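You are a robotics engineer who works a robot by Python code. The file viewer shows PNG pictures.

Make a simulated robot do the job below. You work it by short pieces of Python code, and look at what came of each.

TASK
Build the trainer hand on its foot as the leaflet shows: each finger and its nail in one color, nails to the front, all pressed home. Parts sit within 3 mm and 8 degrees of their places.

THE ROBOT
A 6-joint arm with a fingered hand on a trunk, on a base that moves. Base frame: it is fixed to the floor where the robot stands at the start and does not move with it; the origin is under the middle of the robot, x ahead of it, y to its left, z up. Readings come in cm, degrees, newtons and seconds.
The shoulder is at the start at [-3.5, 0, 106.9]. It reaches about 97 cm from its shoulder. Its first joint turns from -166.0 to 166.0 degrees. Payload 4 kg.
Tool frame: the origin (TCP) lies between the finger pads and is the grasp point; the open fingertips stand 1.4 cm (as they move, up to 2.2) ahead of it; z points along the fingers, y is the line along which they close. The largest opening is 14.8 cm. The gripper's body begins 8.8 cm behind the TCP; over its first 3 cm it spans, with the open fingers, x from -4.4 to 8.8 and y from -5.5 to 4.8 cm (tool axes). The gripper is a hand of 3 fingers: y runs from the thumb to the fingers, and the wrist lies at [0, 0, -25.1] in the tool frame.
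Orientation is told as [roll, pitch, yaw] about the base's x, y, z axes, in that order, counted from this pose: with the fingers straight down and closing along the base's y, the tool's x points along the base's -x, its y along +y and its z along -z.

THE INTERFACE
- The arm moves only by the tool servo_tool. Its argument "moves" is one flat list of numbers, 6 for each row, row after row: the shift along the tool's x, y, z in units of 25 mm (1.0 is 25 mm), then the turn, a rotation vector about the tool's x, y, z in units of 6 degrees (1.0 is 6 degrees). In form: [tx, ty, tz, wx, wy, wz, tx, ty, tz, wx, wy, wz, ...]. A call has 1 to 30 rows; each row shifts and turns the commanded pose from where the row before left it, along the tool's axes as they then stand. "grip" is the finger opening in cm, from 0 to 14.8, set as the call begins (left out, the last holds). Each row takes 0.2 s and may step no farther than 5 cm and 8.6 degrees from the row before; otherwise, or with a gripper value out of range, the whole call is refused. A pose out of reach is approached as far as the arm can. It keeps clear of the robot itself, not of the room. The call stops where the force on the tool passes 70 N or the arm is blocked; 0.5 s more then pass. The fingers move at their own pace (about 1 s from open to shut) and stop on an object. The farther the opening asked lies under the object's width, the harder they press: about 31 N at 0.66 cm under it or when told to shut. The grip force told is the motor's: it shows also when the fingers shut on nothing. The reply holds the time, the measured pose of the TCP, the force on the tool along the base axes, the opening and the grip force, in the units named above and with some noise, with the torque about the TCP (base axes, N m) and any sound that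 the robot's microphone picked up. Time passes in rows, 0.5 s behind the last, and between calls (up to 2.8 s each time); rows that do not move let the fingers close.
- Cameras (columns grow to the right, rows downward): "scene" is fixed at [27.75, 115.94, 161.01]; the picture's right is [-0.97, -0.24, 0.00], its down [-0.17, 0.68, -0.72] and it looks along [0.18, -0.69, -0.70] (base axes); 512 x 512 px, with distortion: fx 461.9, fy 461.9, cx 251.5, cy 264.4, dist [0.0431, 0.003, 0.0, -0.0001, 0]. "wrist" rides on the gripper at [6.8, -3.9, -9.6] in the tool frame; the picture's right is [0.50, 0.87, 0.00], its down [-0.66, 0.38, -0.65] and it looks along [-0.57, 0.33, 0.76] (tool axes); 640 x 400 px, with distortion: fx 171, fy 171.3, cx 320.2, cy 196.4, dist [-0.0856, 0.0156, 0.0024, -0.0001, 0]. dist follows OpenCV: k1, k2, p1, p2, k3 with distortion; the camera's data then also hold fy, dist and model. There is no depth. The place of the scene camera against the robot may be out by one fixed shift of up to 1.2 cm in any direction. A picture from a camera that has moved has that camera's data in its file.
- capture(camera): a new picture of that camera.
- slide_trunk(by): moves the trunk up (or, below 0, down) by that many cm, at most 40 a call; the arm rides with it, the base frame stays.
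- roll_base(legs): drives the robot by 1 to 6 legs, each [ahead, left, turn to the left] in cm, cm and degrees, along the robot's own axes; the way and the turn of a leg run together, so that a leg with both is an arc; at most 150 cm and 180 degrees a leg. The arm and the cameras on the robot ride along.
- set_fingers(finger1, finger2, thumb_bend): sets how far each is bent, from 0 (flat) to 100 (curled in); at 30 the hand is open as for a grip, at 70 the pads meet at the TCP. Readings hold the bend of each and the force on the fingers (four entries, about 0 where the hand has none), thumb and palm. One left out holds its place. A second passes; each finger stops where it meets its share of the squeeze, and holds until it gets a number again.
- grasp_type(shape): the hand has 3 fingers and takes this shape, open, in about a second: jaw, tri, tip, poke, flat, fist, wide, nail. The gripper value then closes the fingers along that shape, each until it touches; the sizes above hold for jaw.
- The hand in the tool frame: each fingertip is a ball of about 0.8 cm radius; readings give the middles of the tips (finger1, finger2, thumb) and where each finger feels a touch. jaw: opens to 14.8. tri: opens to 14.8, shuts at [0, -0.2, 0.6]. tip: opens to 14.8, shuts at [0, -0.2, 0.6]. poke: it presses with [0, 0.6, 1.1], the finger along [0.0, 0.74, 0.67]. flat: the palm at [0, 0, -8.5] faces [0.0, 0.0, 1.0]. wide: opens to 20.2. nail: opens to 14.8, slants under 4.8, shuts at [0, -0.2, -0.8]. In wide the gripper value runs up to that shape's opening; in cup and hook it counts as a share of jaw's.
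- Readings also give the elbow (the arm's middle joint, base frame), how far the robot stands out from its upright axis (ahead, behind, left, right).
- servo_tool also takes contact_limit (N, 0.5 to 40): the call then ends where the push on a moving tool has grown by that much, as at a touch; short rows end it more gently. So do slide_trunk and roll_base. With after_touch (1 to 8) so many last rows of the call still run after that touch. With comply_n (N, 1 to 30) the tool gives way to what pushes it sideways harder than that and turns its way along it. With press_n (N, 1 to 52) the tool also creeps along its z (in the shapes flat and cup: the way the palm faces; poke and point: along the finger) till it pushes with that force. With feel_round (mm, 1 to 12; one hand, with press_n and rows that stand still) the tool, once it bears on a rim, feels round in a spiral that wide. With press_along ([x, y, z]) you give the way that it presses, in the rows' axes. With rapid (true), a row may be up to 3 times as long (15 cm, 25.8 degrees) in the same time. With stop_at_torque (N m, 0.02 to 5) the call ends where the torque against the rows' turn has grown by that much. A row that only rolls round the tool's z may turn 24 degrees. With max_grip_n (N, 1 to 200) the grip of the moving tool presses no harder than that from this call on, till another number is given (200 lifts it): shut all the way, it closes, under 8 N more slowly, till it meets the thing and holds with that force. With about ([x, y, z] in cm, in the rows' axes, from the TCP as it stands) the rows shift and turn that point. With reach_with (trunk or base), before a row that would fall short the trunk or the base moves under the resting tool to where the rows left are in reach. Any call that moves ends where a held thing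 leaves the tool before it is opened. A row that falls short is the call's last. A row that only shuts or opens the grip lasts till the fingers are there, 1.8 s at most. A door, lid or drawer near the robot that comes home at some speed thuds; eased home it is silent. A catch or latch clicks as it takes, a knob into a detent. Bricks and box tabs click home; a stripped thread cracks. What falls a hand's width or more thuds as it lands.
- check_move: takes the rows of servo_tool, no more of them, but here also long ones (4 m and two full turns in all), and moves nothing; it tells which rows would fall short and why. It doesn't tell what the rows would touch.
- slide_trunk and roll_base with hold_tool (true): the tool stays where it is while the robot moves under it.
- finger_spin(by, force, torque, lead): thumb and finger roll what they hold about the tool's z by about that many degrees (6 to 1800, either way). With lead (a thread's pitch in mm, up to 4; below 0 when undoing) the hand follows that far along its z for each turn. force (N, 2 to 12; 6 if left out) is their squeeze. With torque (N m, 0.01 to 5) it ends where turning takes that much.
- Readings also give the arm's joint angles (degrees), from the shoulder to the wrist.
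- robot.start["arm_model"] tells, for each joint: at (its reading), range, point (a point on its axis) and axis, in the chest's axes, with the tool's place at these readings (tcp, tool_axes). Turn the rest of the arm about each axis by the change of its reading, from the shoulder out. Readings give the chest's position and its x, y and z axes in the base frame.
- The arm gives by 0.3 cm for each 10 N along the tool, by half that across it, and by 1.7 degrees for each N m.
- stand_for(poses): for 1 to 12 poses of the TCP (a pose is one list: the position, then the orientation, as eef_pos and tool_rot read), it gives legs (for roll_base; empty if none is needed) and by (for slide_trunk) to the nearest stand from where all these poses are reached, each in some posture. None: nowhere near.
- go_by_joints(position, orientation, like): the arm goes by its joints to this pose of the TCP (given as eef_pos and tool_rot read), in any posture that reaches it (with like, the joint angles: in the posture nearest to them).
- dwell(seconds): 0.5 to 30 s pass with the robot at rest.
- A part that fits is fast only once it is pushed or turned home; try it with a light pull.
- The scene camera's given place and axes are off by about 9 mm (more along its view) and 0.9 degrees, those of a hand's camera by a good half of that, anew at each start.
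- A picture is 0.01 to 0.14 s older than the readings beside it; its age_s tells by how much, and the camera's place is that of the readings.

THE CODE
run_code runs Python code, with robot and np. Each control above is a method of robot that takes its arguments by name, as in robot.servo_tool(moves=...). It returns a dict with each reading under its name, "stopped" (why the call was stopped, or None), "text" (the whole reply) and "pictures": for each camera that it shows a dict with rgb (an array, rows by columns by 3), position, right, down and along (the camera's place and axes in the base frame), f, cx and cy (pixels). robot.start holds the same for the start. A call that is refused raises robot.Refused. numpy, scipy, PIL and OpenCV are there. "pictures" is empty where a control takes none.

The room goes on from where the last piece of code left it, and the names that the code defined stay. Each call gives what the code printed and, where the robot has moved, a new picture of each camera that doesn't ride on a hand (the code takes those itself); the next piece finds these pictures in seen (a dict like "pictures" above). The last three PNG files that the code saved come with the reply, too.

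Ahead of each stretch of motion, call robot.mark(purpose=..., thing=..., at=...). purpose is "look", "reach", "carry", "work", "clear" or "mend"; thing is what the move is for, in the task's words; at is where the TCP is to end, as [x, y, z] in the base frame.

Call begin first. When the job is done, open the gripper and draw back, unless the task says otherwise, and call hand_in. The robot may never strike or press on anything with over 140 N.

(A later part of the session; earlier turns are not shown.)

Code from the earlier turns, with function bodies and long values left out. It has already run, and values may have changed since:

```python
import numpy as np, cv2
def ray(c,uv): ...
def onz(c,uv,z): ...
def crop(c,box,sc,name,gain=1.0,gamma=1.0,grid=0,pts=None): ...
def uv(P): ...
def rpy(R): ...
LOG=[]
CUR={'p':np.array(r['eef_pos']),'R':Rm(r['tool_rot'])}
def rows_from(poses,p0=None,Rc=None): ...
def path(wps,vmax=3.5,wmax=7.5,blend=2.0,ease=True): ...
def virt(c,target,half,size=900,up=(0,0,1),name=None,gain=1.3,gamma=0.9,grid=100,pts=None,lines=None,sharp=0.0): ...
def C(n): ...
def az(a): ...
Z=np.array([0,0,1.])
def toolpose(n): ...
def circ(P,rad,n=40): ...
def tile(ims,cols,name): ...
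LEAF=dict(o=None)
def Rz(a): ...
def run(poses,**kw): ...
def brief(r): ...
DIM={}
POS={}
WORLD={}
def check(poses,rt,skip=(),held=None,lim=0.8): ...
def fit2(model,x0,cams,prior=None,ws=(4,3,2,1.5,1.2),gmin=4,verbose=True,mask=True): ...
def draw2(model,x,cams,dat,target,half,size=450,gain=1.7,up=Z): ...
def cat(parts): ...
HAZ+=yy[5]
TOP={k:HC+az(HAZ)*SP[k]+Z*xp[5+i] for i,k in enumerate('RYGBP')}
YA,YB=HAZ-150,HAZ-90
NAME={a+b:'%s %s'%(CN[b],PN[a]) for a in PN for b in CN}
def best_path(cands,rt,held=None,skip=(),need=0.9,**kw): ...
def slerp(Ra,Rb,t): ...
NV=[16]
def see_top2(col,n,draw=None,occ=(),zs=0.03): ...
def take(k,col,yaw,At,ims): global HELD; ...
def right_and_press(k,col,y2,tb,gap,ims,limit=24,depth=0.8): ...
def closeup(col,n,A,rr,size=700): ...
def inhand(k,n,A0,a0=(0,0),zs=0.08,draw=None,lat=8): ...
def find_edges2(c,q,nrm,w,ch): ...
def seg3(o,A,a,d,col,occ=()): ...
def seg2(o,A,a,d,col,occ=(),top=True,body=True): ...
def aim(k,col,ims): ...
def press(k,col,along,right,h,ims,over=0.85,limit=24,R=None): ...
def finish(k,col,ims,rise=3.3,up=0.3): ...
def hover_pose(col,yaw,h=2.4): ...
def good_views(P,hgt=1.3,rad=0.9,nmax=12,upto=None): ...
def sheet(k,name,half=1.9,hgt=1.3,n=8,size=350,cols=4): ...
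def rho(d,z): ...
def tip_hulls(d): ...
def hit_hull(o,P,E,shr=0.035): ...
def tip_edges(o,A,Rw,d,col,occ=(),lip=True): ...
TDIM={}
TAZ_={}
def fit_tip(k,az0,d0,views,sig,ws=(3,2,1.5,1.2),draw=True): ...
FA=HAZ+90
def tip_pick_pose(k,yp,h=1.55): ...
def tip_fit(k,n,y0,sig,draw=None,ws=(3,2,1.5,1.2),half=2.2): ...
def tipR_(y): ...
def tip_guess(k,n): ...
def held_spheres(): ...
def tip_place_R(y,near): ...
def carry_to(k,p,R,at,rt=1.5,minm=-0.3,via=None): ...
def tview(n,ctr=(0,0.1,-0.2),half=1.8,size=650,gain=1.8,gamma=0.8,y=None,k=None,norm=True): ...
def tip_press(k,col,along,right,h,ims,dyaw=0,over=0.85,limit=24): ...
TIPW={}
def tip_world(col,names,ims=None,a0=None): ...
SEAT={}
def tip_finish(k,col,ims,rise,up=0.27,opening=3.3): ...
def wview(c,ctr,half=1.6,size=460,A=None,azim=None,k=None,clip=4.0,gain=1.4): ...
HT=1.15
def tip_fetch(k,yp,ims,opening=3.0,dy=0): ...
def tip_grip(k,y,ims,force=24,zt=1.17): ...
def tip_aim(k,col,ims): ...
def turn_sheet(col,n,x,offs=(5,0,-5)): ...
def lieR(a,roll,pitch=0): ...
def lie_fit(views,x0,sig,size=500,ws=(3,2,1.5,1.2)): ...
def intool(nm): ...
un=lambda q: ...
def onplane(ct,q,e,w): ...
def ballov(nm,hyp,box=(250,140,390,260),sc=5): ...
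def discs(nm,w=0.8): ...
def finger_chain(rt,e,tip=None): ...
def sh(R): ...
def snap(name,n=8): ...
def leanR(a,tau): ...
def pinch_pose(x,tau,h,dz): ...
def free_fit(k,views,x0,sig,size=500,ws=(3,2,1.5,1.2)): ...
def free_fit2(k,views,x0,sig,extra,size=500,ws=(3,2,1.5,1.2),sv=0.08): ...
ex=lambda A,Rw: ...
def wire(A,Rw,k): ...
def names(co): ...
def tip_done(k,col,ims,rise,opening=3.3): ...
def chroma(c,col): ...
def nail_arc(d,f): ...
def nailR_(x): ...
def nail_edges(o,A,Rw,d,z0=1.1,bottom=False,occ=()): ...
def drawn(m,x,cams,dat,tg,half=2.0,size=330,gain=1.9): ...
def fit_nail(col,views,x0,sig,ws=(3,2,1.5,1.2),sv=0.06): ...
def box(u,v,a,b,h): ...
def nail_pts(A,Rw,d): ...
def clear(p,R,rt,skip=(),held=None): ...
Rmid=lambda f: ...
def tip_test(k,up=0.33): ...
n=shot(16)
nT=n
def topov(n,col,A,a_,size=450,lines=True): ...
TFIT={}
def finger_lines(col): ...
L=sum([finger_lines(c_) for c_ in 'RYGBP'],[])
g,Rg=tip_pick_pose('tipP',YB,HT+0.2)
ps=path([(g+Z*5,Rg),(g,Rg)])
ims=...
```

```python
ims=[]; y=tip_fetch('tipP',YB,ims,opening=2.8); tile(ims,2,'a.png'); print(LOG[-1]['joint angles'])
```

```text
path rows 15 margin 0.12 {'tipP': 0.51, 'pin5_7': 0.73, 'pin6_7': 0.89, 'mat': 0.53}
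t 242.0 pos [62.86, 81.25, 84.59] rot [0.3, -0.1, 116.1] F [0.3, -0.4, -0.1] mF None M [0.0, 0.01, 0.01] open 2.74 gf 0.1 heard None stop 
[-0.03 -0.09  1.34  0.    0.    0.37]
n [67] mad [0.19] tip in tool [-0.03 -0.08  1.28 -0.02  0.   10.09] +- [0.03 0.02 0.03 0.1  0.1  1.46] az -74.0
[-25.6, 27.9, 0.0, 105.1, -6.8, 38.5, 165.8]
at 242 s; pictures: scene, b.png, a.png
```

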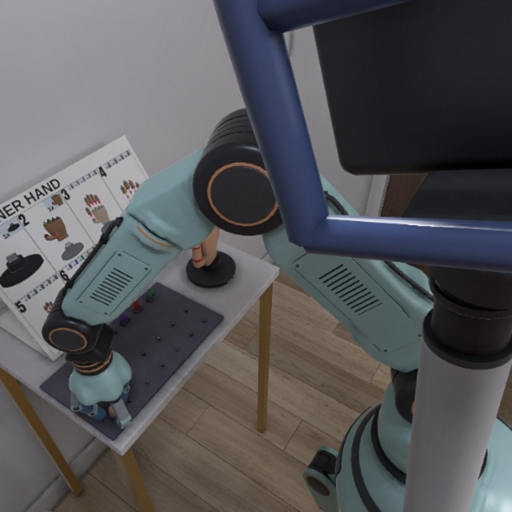

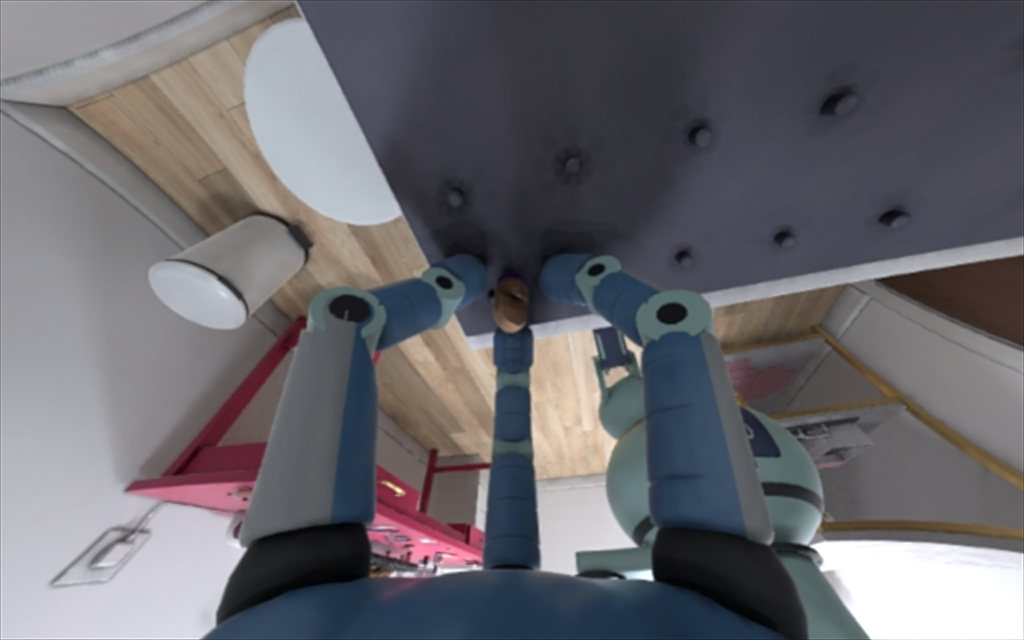

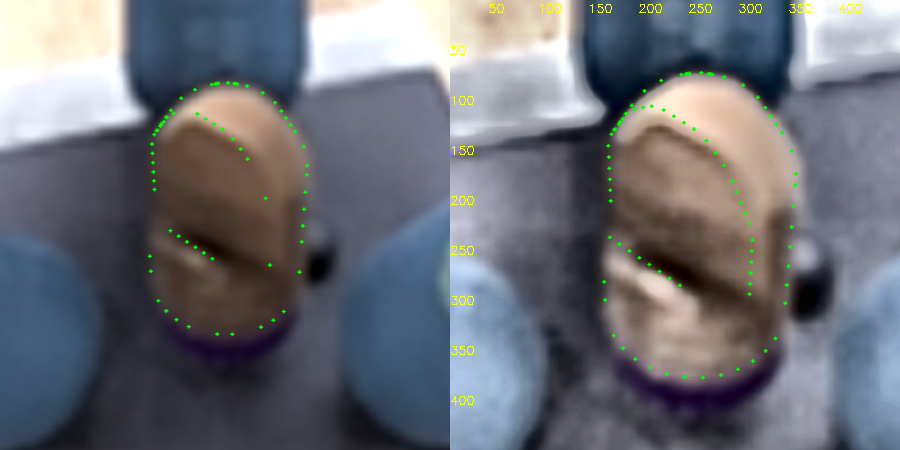

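```python
nP='W%d'%NV[0]; print(TDIM['tipP'])
d0=TDIM['tipP'].copy(); d0[[3,4,5,6,7,8]]=[0.25,2.1,2.6,0.62,2.85,0.38]
ims=fit_tip('tipP',-64,d0,['W10','W52','W35','W62','W72',nP],np.array([0.02,0.03,0.03,0.05,0.15,0.15,0.06,0.15,0.08,0.04,0.04,0.08]),ws=(3,2,2,1.5,1.2)); ims=[cv2.resize(i,(450,450)) for i in ims]; tile(ims,3,'a.png')
y0=tip_guess('tipP',nP); y=tip_fit('tipP',nP,y0,[0.2,0.2,0.03,0.1,0.1,4]); p,R=toolpose(nP); A=p+R@y[:3]
tile([wview(C(nP),A+Z*1.6,size=450)]+[wview(C(nP),A+Z*1.6,A=A,azim=a_,k='tipP',size=450) for a_ in(-59,-64,-69)],4,'b.png')
```

```text
[0.76285023 0.52594499 1.35       0.21942982 2.2506645  2.73751655 0.68734225 2.97040739 0.39277283 0.6236844  0.42003523 1.70940552]
n [74, 69, 60, 77, 66, 74] mad [0.18, 0.11, 0.2, 0.2, 0.14, 0.28] tipP [ 63.02  81.33 -65.28] sd az 0.3 [0.76 0.52 1.35 0.23 2.3  2.79 0.68 2.99 0.43 0.63 0.42 1.73]
n [71] mad [0.28] tip in tool [-0.02 -0.09  1.3  -0.02  0.02  6.72] +- [0.02 0.01 0.03 0.1  0.1  1.56] az -70.6
at 242 s; pictures: a.png, b.png
```

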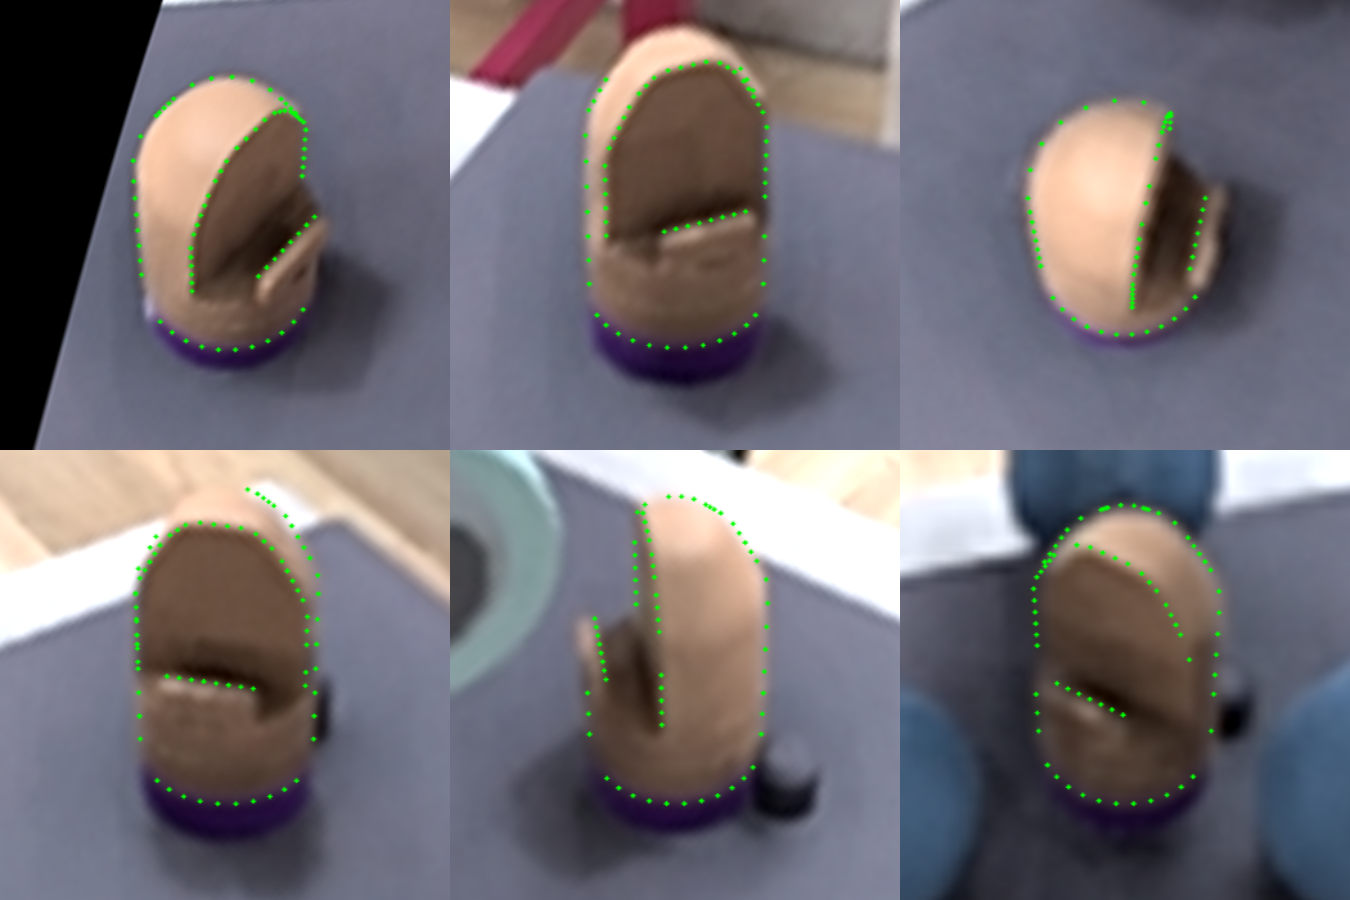

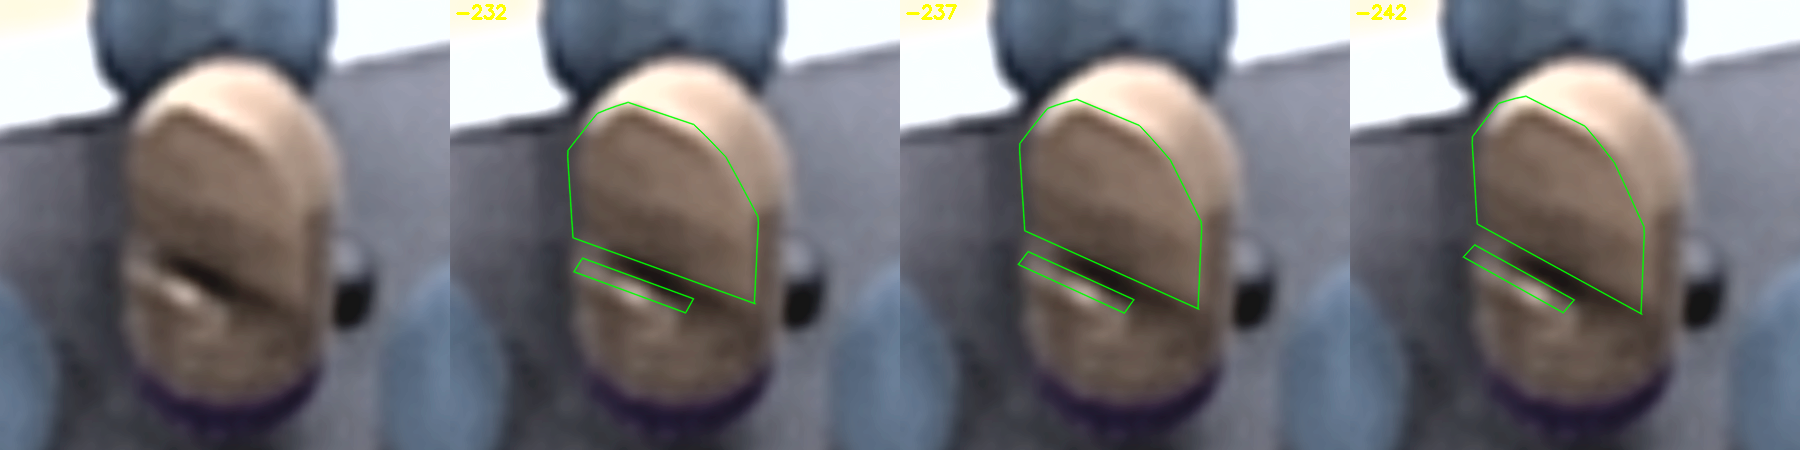

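```python
ims=[]; ypre=y.copy(); y[5]=1.4; y2=tip_grip('tipP',y,ims,zt=1.22); n='W%d'%NV[0]
p,R=toolpose(n); A=p+R@y2[:3]
ims+=[tview(nP,size=450)]+[wview(C(n),A+Z*1.6,A=A,azim=a_,k='tipP',size=450) for a_ in(-59,-64,-69)]; tile(ims,3,'a.png'); tile([tview(v,size=700) for v in(nP,n)],2,'b.png')
```

```text
t 243.2 pos [62.98, 81.31, 84.69] rot [0.2, -0.2, 116.2] F [0.1, -0.3, -0.6] mF [0.19, 0.07, -0.01] M [-0.01, 0.01, -0.02] open 1.07 gf 24.1 heard None stop 
[[1.25, 0.63, 0.48], [-1.17, 0.59, 0.47], [-0.01, -1.04, 0.45]] [20.6, 21.3, 0.0, 0.1, 19.9, 0.0] [[0.69, 0.56, 0.56], [-0.74, 0.43, 0.48], [-0.03, -0.53, 0.58]]
[-0.02  0.06  1.28  0.    0.    1.44] tips [0.05 0.23 0.47]
n [51] mad [0.32] tip in tool [-0.13  0.26  1.25 -0.8   0.56  4.39] +- [0.04 0.05 0.03 0.84 1.28 1.44] az -68.2
at 243 s; pictures: scene, a.png, b.png
```

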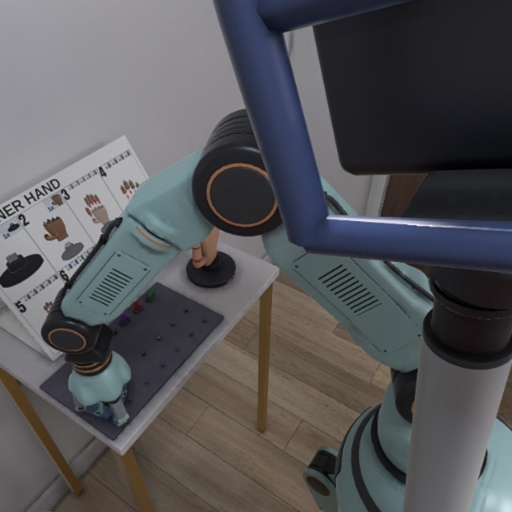

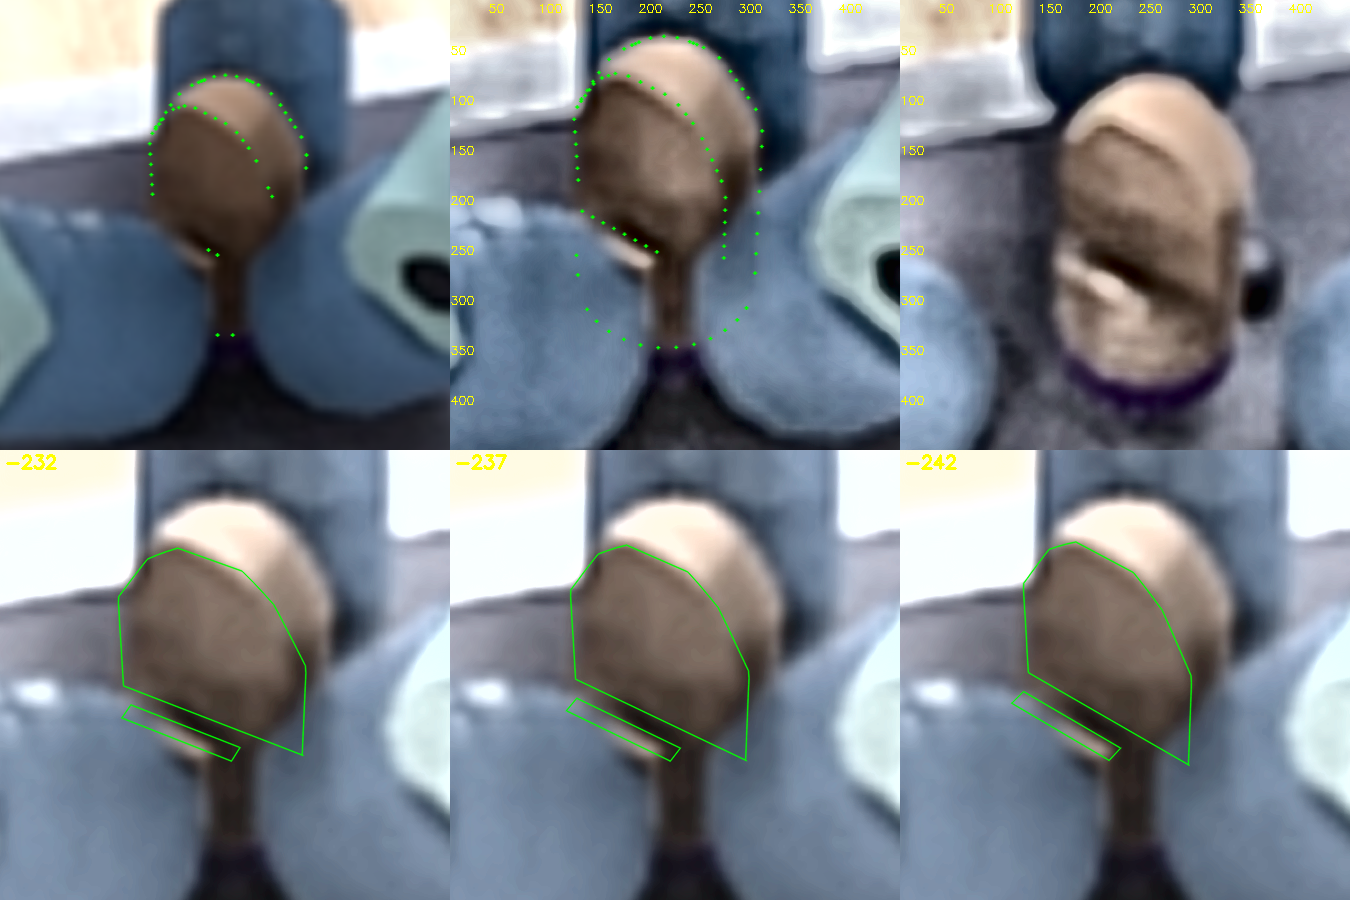

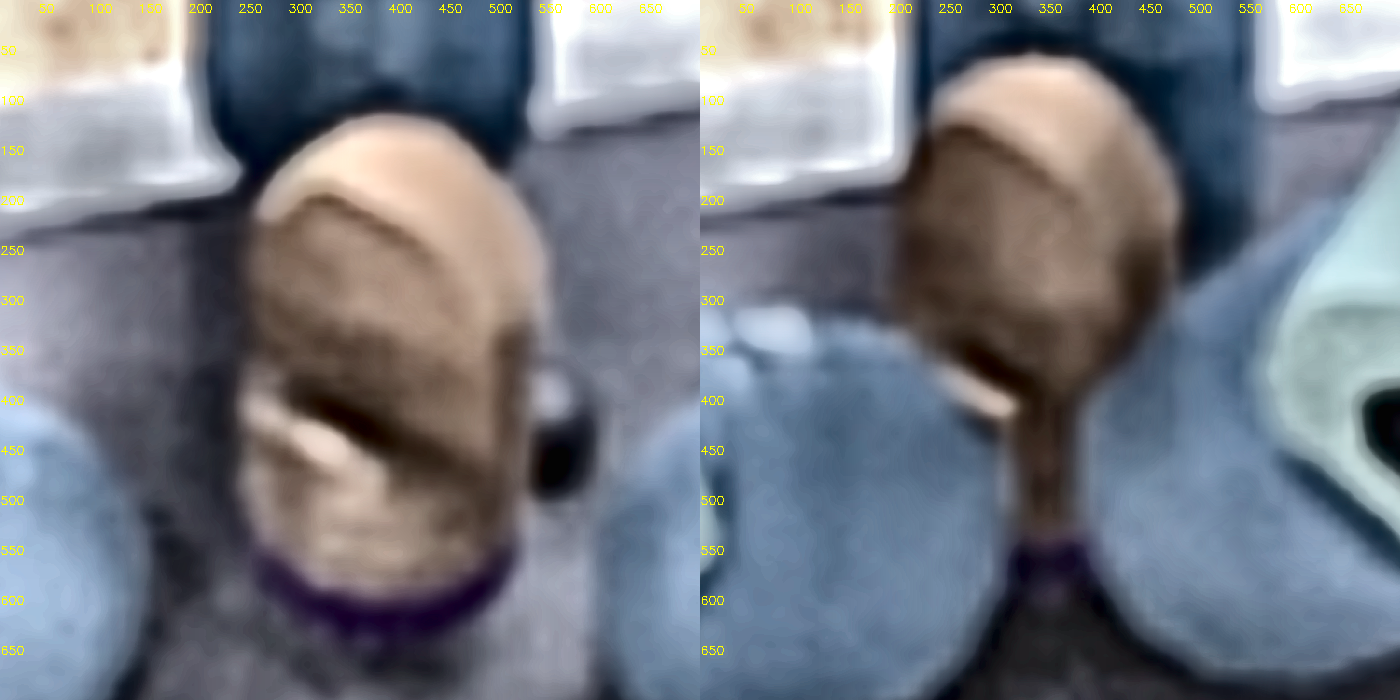

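```python
def unwrap_yaw():
    r=LOG[-1]; j=r['joint angles']; y_=rpy(CUR['R'])[2]; est=-109.5-j[6]-j[0]*1.15; return y_+360*np.round((est-y_)/360)
def yaw_path(pts,y0,y1,R1,fr):
    """pts: positions; fr: share of the turn at each; lean goes along"""
    Ra=CUR['R']; La=Rz(-y0)@Ra; Lb=Rz(-y1)@R1; out=[]; pp,fp=CUR['p'],0
    for q,f in zip(pts,fr):
        k=int(np.ceil(max(abs((f-fp)*(y1-y0)),1)/90))
        for i in range(1,k+1):
            g_=fp+(f-fp)*i/k; out.append((pp+(q-pp)*i/k,Rz(y0+(y1-y0)*g_)@slerp(La,Lb,g_)))
        pp,fp=q,f
    return out
print(unwrap_yaw())
y2=np.array([-0.1,0.23,1.26,-0.3,0.3,3.5]); HELD=dict(k='tipP',y=y2); R=tip_place_R(y2,YB); y1=rpy(R)[2]; print(y1); ims=[]
p=TOP['P']+np.array([0.03,0.09,2.4])-R@y2[:3]; p0=CUR['p'].copy(); y0=unwrap_yaw()
cands=[yaw_path([p0+Z*4,p+az(FA)*b_+az(HAZ)*a_+Z*e_,p+az(FA)*1.5-az(HAZ)*0.7+Z*e2,p],y0,y1,R,[0.03,0.95,1,1]) for e_,e2 in((1.5,1.2),(3,2.2),(4.5,3.6)) for a_ in(0,-2) for b_ in(6,8)]
ps,m=best_path(cands,1.2,held=held_spheres(),vmax=3.5,wmax=8.3,blend=1.3)
ck=robot.check_move(moves=rows_from(ps[:30]))['text']; print(len(ps),ck)
```

```text
-244.23171237697127
-3.4861734057736276
path rows 32 margin 0.03 {'fingB': 0.11, 'pin6_7': 0.35, 'mat': 0.7}
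32 every row is in reach
fingertips at the last pose, as now bent (base frame): [[53.5, 37.9, 108.0], [55.9, 37.7, 108.0], [54.5, 36.2, 108.0]]
at 243 s; pictures: scene
```

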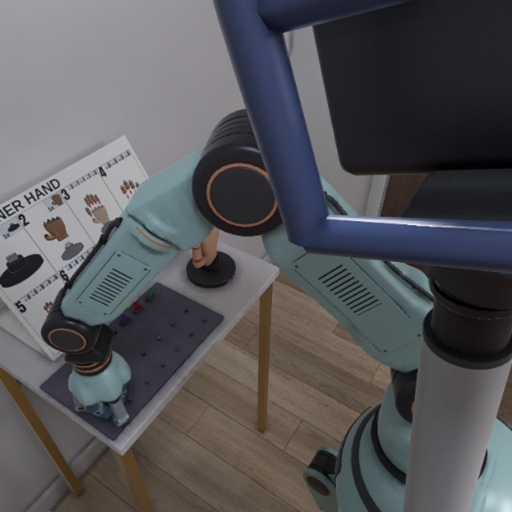

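```python
ph=p+Z*3.4
cands=[yaw_path([p0+Z*3.5,p+az(FA)*b_+az(HAZ)*a_+Z*e_,ph],y0,y1,R,[0.04,0.92,1]) for e_ in(3.5,4.5,5.5) for a_ in(2,0,-2) for b_ in(4,6)]
ps,m=best_path(cands,1.2,held=held_spheres(),vmax=3.5,wmax=8.4,blend=1.3); print(len(ps))
assert m>-0.1
if len(ps)>30: ps=ps[:1]+ps[2:] if False else ps
print(robot.check_move(moves=rows_from(ps[:30]))['text'][:60])
```

```text
path rows 30 margin 0.12 {'pin6_7': 0.27, 'mat': 0.58}
30
every row is in reach
fingertips at the last pose, as now be
at 243 s; pictures: scene
```

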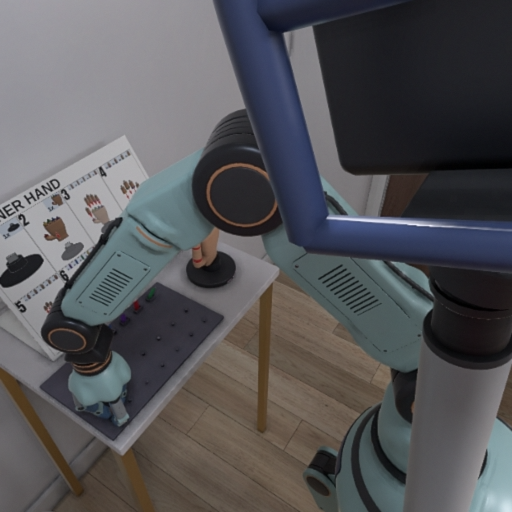

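```python
robot.mark(purpose='carry',thing=NAME['tipP'],at=list(p-Z*2.4))
r=run(ps); brief(r); print(r['fingertips'],r['finger forces'],r['joint angles'])
if not r['stopped']:
    ims=[]; err=tip_aim('tipP','P',ims); tile(ims,3,'a.png')
```

```text
t 249.8 pos [57.36, 37.25, 108.15] rot [0.0, 0.0, -3.5] F [-0.1, -0.3, -0.5] mF None M [0.0, -0.03, -0.06] open 1.12 gf 24.0 heard None stop 
[[1.17, 0.68, 0.5], [-1.27, 0.72, 0.4], [-0.04, -0.91, 0.35]] [24.2, 24.6, 0.0, 0.1, 16.7, 0.0] [24.7, 24.3, 0.0, 67.7, 4.1, 79.2, -130.5]
n [52] mad [0.18] tip in tool [-0.23  0.35  1.26  0.79  0.89  4.23] +- [0.05 0.05 0.02 0.92 1.14 1.  ] az 172.3
n [51] mad [0.26] top P [-0.03  0.09 -0.02] [0.03 0.01 0.05]
n [37] mad [0.21] top2 P [0.01 0.12 0.  ] [0.03 0.02 0.03]
err [ 0.1  -0.15  5.84] (along,right) [0.02 0.18] A-TOP (along,right) [0.06 0.08] tilt [0.4 0.3] tips [-0.06  0.36  0.42]
at 250 s; pictures: scene, b.png, a.png
```

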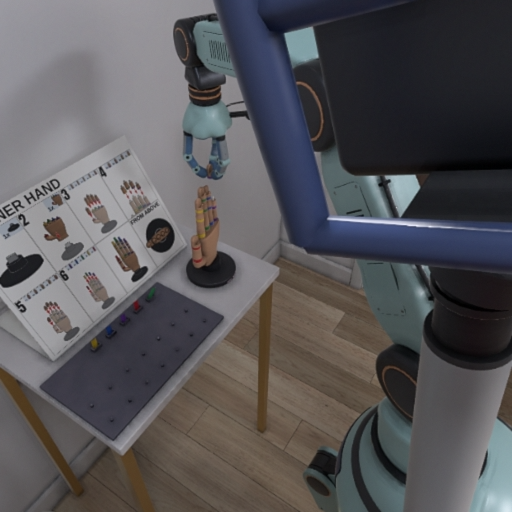

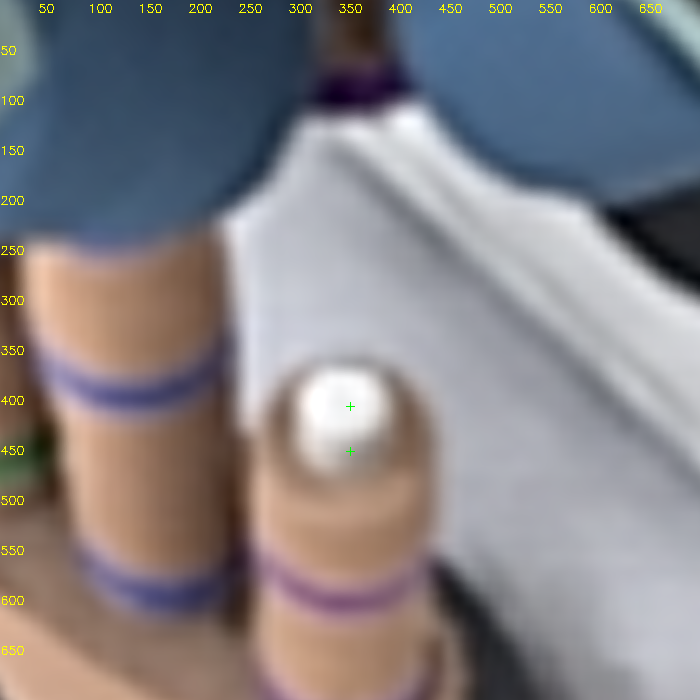

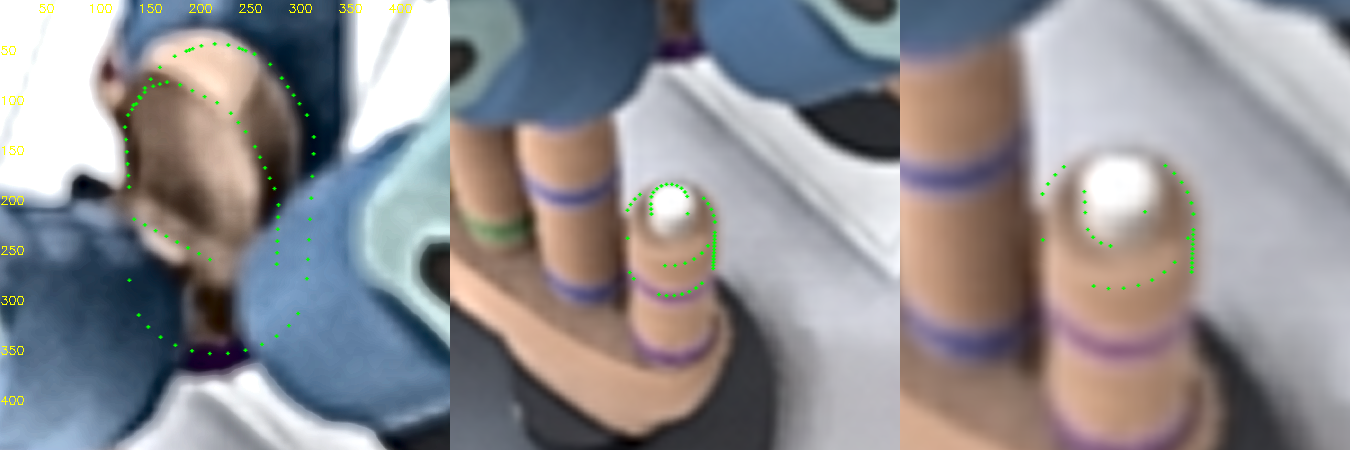

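```python
HELD['y']=np.array([-0.19,0.35,1.26,0,0.3,3.5]); n='W%d'%NV[0]; pv,Rv=toolpose(n); A=pv+Rv@HELD['y'][:3]; e=A-(TOP['P']+np.array([0.0,0.1,2.3])); print(e)
q=CUR['p']-e; R=CUR['R'].copy(); ps=path([(np.r_[q[:2],CUR['p'][2]-0.8],R),(q,R)],vmax=1.5,blend=0.3); check(ps,1.2,held=held_spheres())
r=run(ps); brief(r); print(r['fingertips'],r['finger forces'])
ims=[]; err=tip_aim('tipP','P',ims); tile(ims,3,'a.png')
```

```text
[ 0.18954702 -0.02935007  3.53238235]
clearance {'fingB': 0.07}
t 250.9 pos [57.1, 37.44, 104.54] rot [0.1, 0.1, -3.5] F [-0.4, -0.4, 0.2] mF None M [0.01, 0.0, 0.01] open 1.12 gf 24.1 heard None stop 
[[1.17, 0.68, 0.5], [-1.27, 0.72, 0.4], [-0.04, -0.91, 0.35]] [24.2, 24.5, 0.1, 0.0, 16.1, 0.0]
n [55] mad [0.27] tip in tool [-0.16  0.48  1.25 -0.55 -1.15  2.53] +- [0.05 0.05 0.02 0.99 1.14 0.97] az 174.0
n [40] mad [0.21] top P [ 0.01  0.15 -0.02] [0.03 0.01 0.05]
n [36] mad [0.19] top2 P [-0.01  0.13 -0.  ] [0.02 0.01 0.03]
err [-0.06  0.04  2.26] (along,right) [-0.04 -0.06] A-TOP (along,right) [ 0.02 -0.19] tilt [0.1 0.3] tips [-0.06  0.36  0.42]
at 251 s; pictures: scene, b.png, a.png
```

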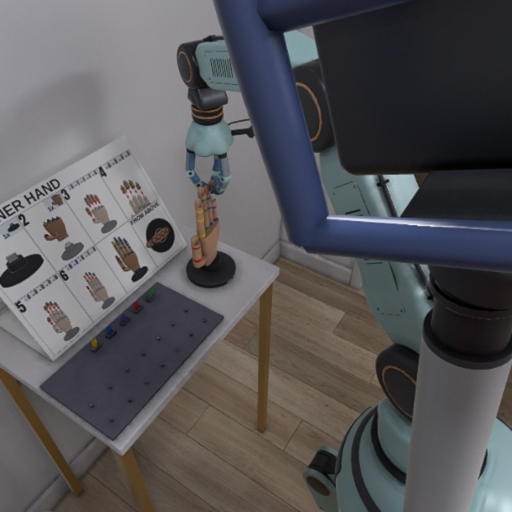

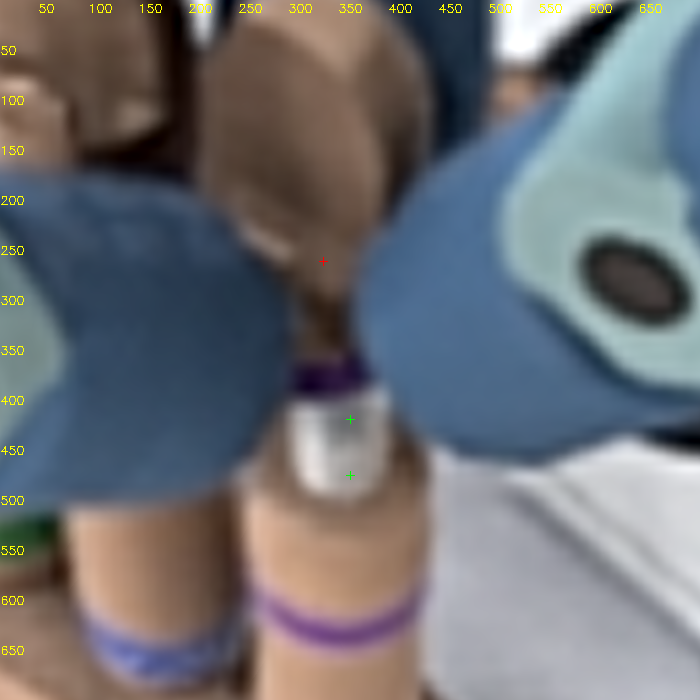

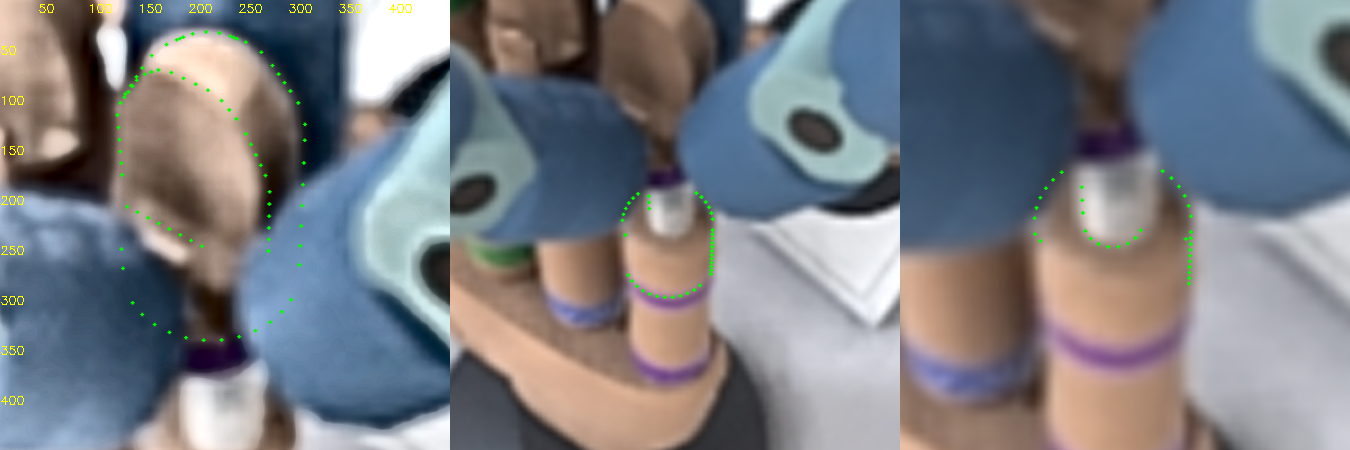

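```python
ims=[]; h=tip_press('tipP','P',-0.04,-0.11,2.27,ims,over=0.8); print(h); tile(ims,2,'a.png')
```

```text
clearance {'fingB': 0.14, 'fingP': -0.06}
t 253.0 pos [57.25, 37.5, 102.25] rot [-0.2, -0.2, -3.6] F [1.4, -0.4, 13.3] mF None M [0.01, 0.0, -0.01] open 1.13 gf 24.6 heard snap stop 
   above seat by -0.02 cmd -0.8 [26.4, 28.3, 0.1, 0.0, 17.5, 0.1] [[1.07, 0.77, 0.51], [-1.07, 0.71, 0.52], [-0.03, -0.89, 0.52]]
snap
at 253 s; pictures: scene, a.png
```

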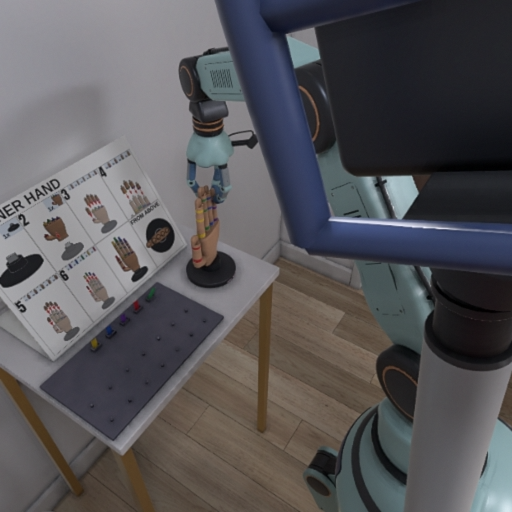

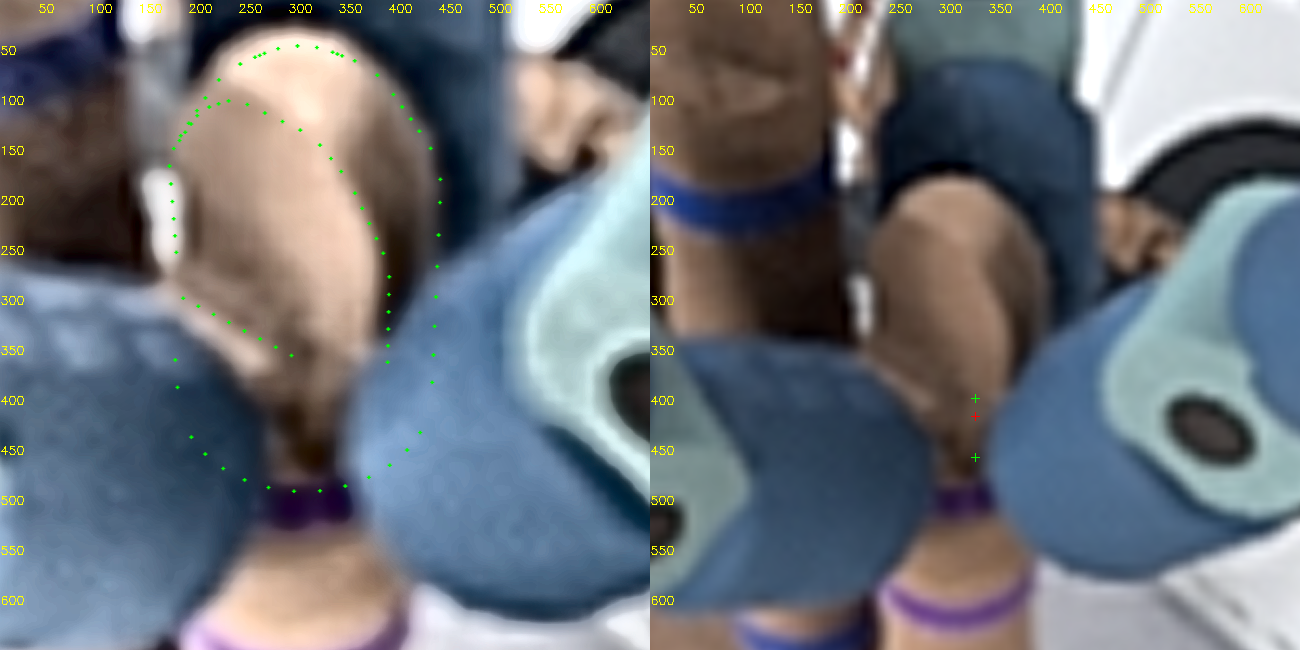

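```python
if tip_test('tipP',0.3):
    ims=[]; x=tip_done('tipP','P',ims,6.0,opening=2.9); n='W%d'%NV[0]; HELD=None
    x[:3]=[0.0,0.13,0]; a=turn_sheet('P',n,x,offs=(5,0,-5)); tile(a,4,'a.png'); crop(C(n),(200,60,440,260),5,'b.png',gain=1.3)
```

```text
t 253.9 pos [57.25, 37.36, 102.28] rot [-0.1, 0.1, -3.5] F [0.2, 0.9, -4.6] mF [0.72, -0.17, -4.13] M [-0.02, 0.02, -0.05] open 1.13 gf 24.2 heard None stop 
   rose 0.03
t 256.4 pos [57.15, 37.38, 108.61] rot [-0.1, 0.1, -3.5] F [0.0, 0.0, 1.5] mF None M [0.01, 0.02, 0.01] open 2.84 gf 0.1 heard None stop 
n [52] mad [0.39] placed tipP [ 0.03  0.11 -0.11] turn off front 7.5 +- 2.2
at 256 s; pictures: scene, a.png, b.png
```

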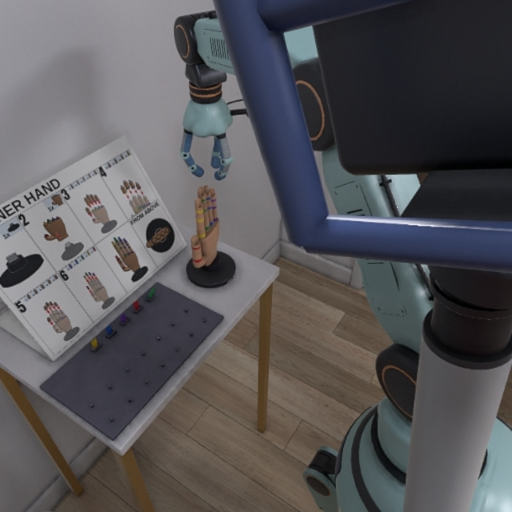

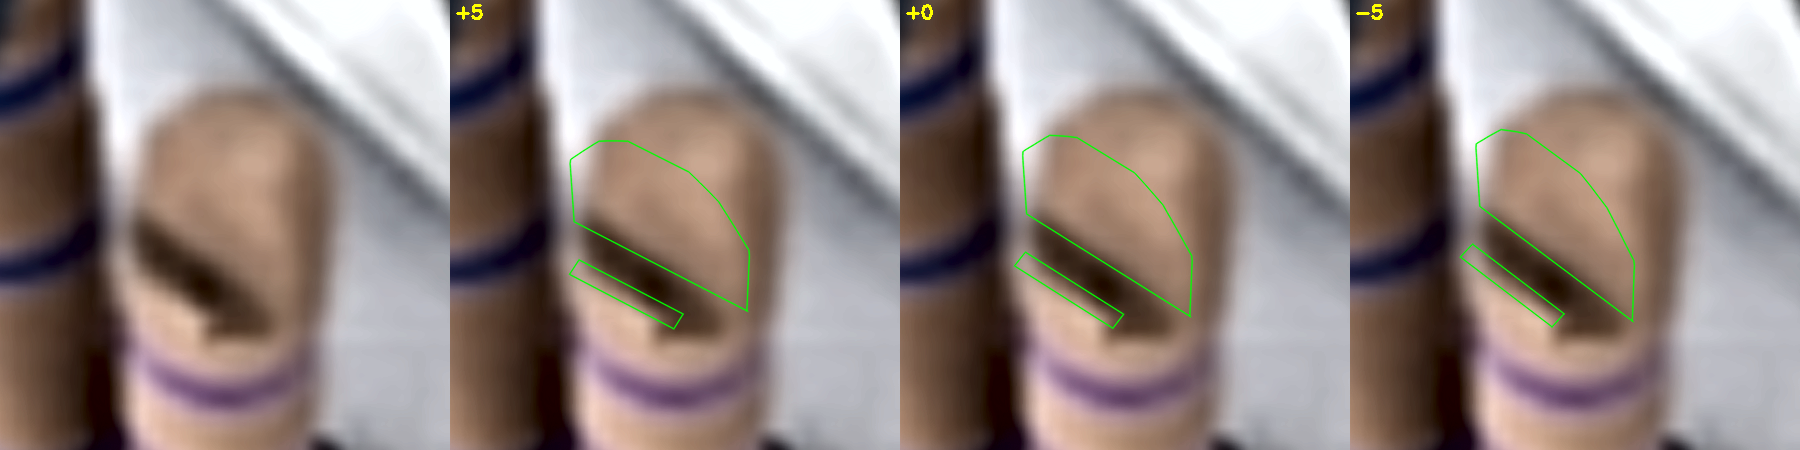

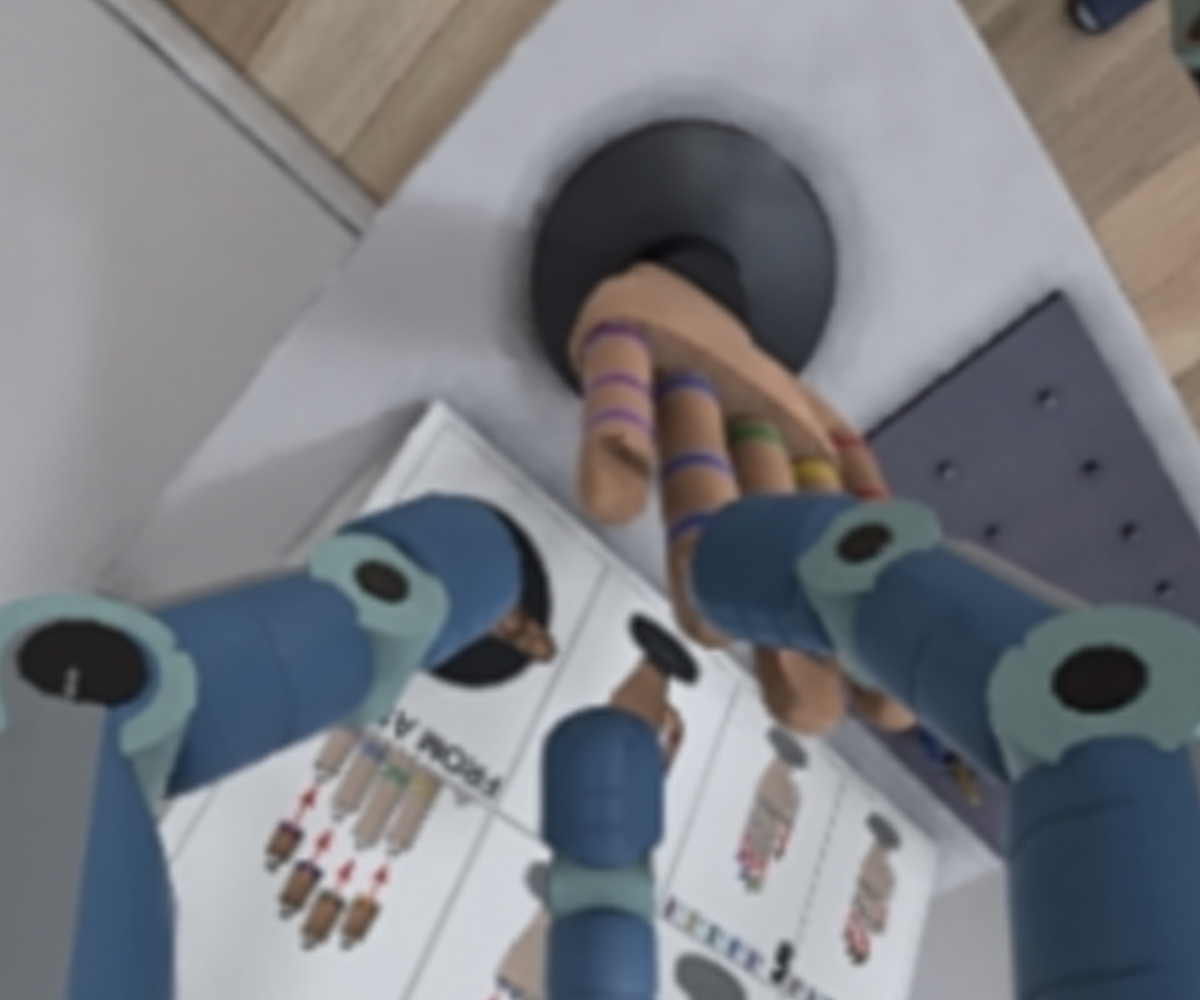

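```python
print(NV, nT, TIPW)
best=[]
cl=C('W84'); 
tile([crop(C('Sc'),(75,262,125,312),12,None,gain=1.0),crop(C('Sc'),(105,232,155,282),12,None,gain=1.0)],2,'a.png')
o,e1,e2=LEAF['f']; P6=onz(C('Sc'),(97,288),0); d=ray(C('Sc'),(95,283)); nn=np.cross(e1,e2); P6=C('Sc')['position']+d*((o-C('Sc')['position'])@nn)/(d@nn); d=ray(C('Sc'),(126,255)); P7=C('Sc')['position']+d*((o-C('Sc')['position'])@nn)/(d@nn)
ims=[]
for P_ in(P6,P7):
    gv=good_views(P_-Z*1.5,1.5,2.0,4); print(gv)
    ims+=[virt(C(v[1]),P_,5.0,500,gain=1.1,grid=0,sharp=0.7)['img'] for v in gv[:3]]
tile(ims,3,'b.png')
```

```text
[97] W91 {'R': ['W65'], 'Y': ['W70'], 'G': ['W84'], 'B': ['W90'], 'P': ['W97']}
[(14.4, 'W56', 151, 11), (13.6, 'W9', -157, 42), (10.4, 'W78', -174, 10), (10.2, 'W89', -123, 43)]
[(13.7, 'W8', -179, 37), (11.0, 'W89', -132, 55), (10.3, 'W67', 145, 11), (10.1, 'W7', 176, 48)]
at 256 s; pictures: a.png, b.png
```

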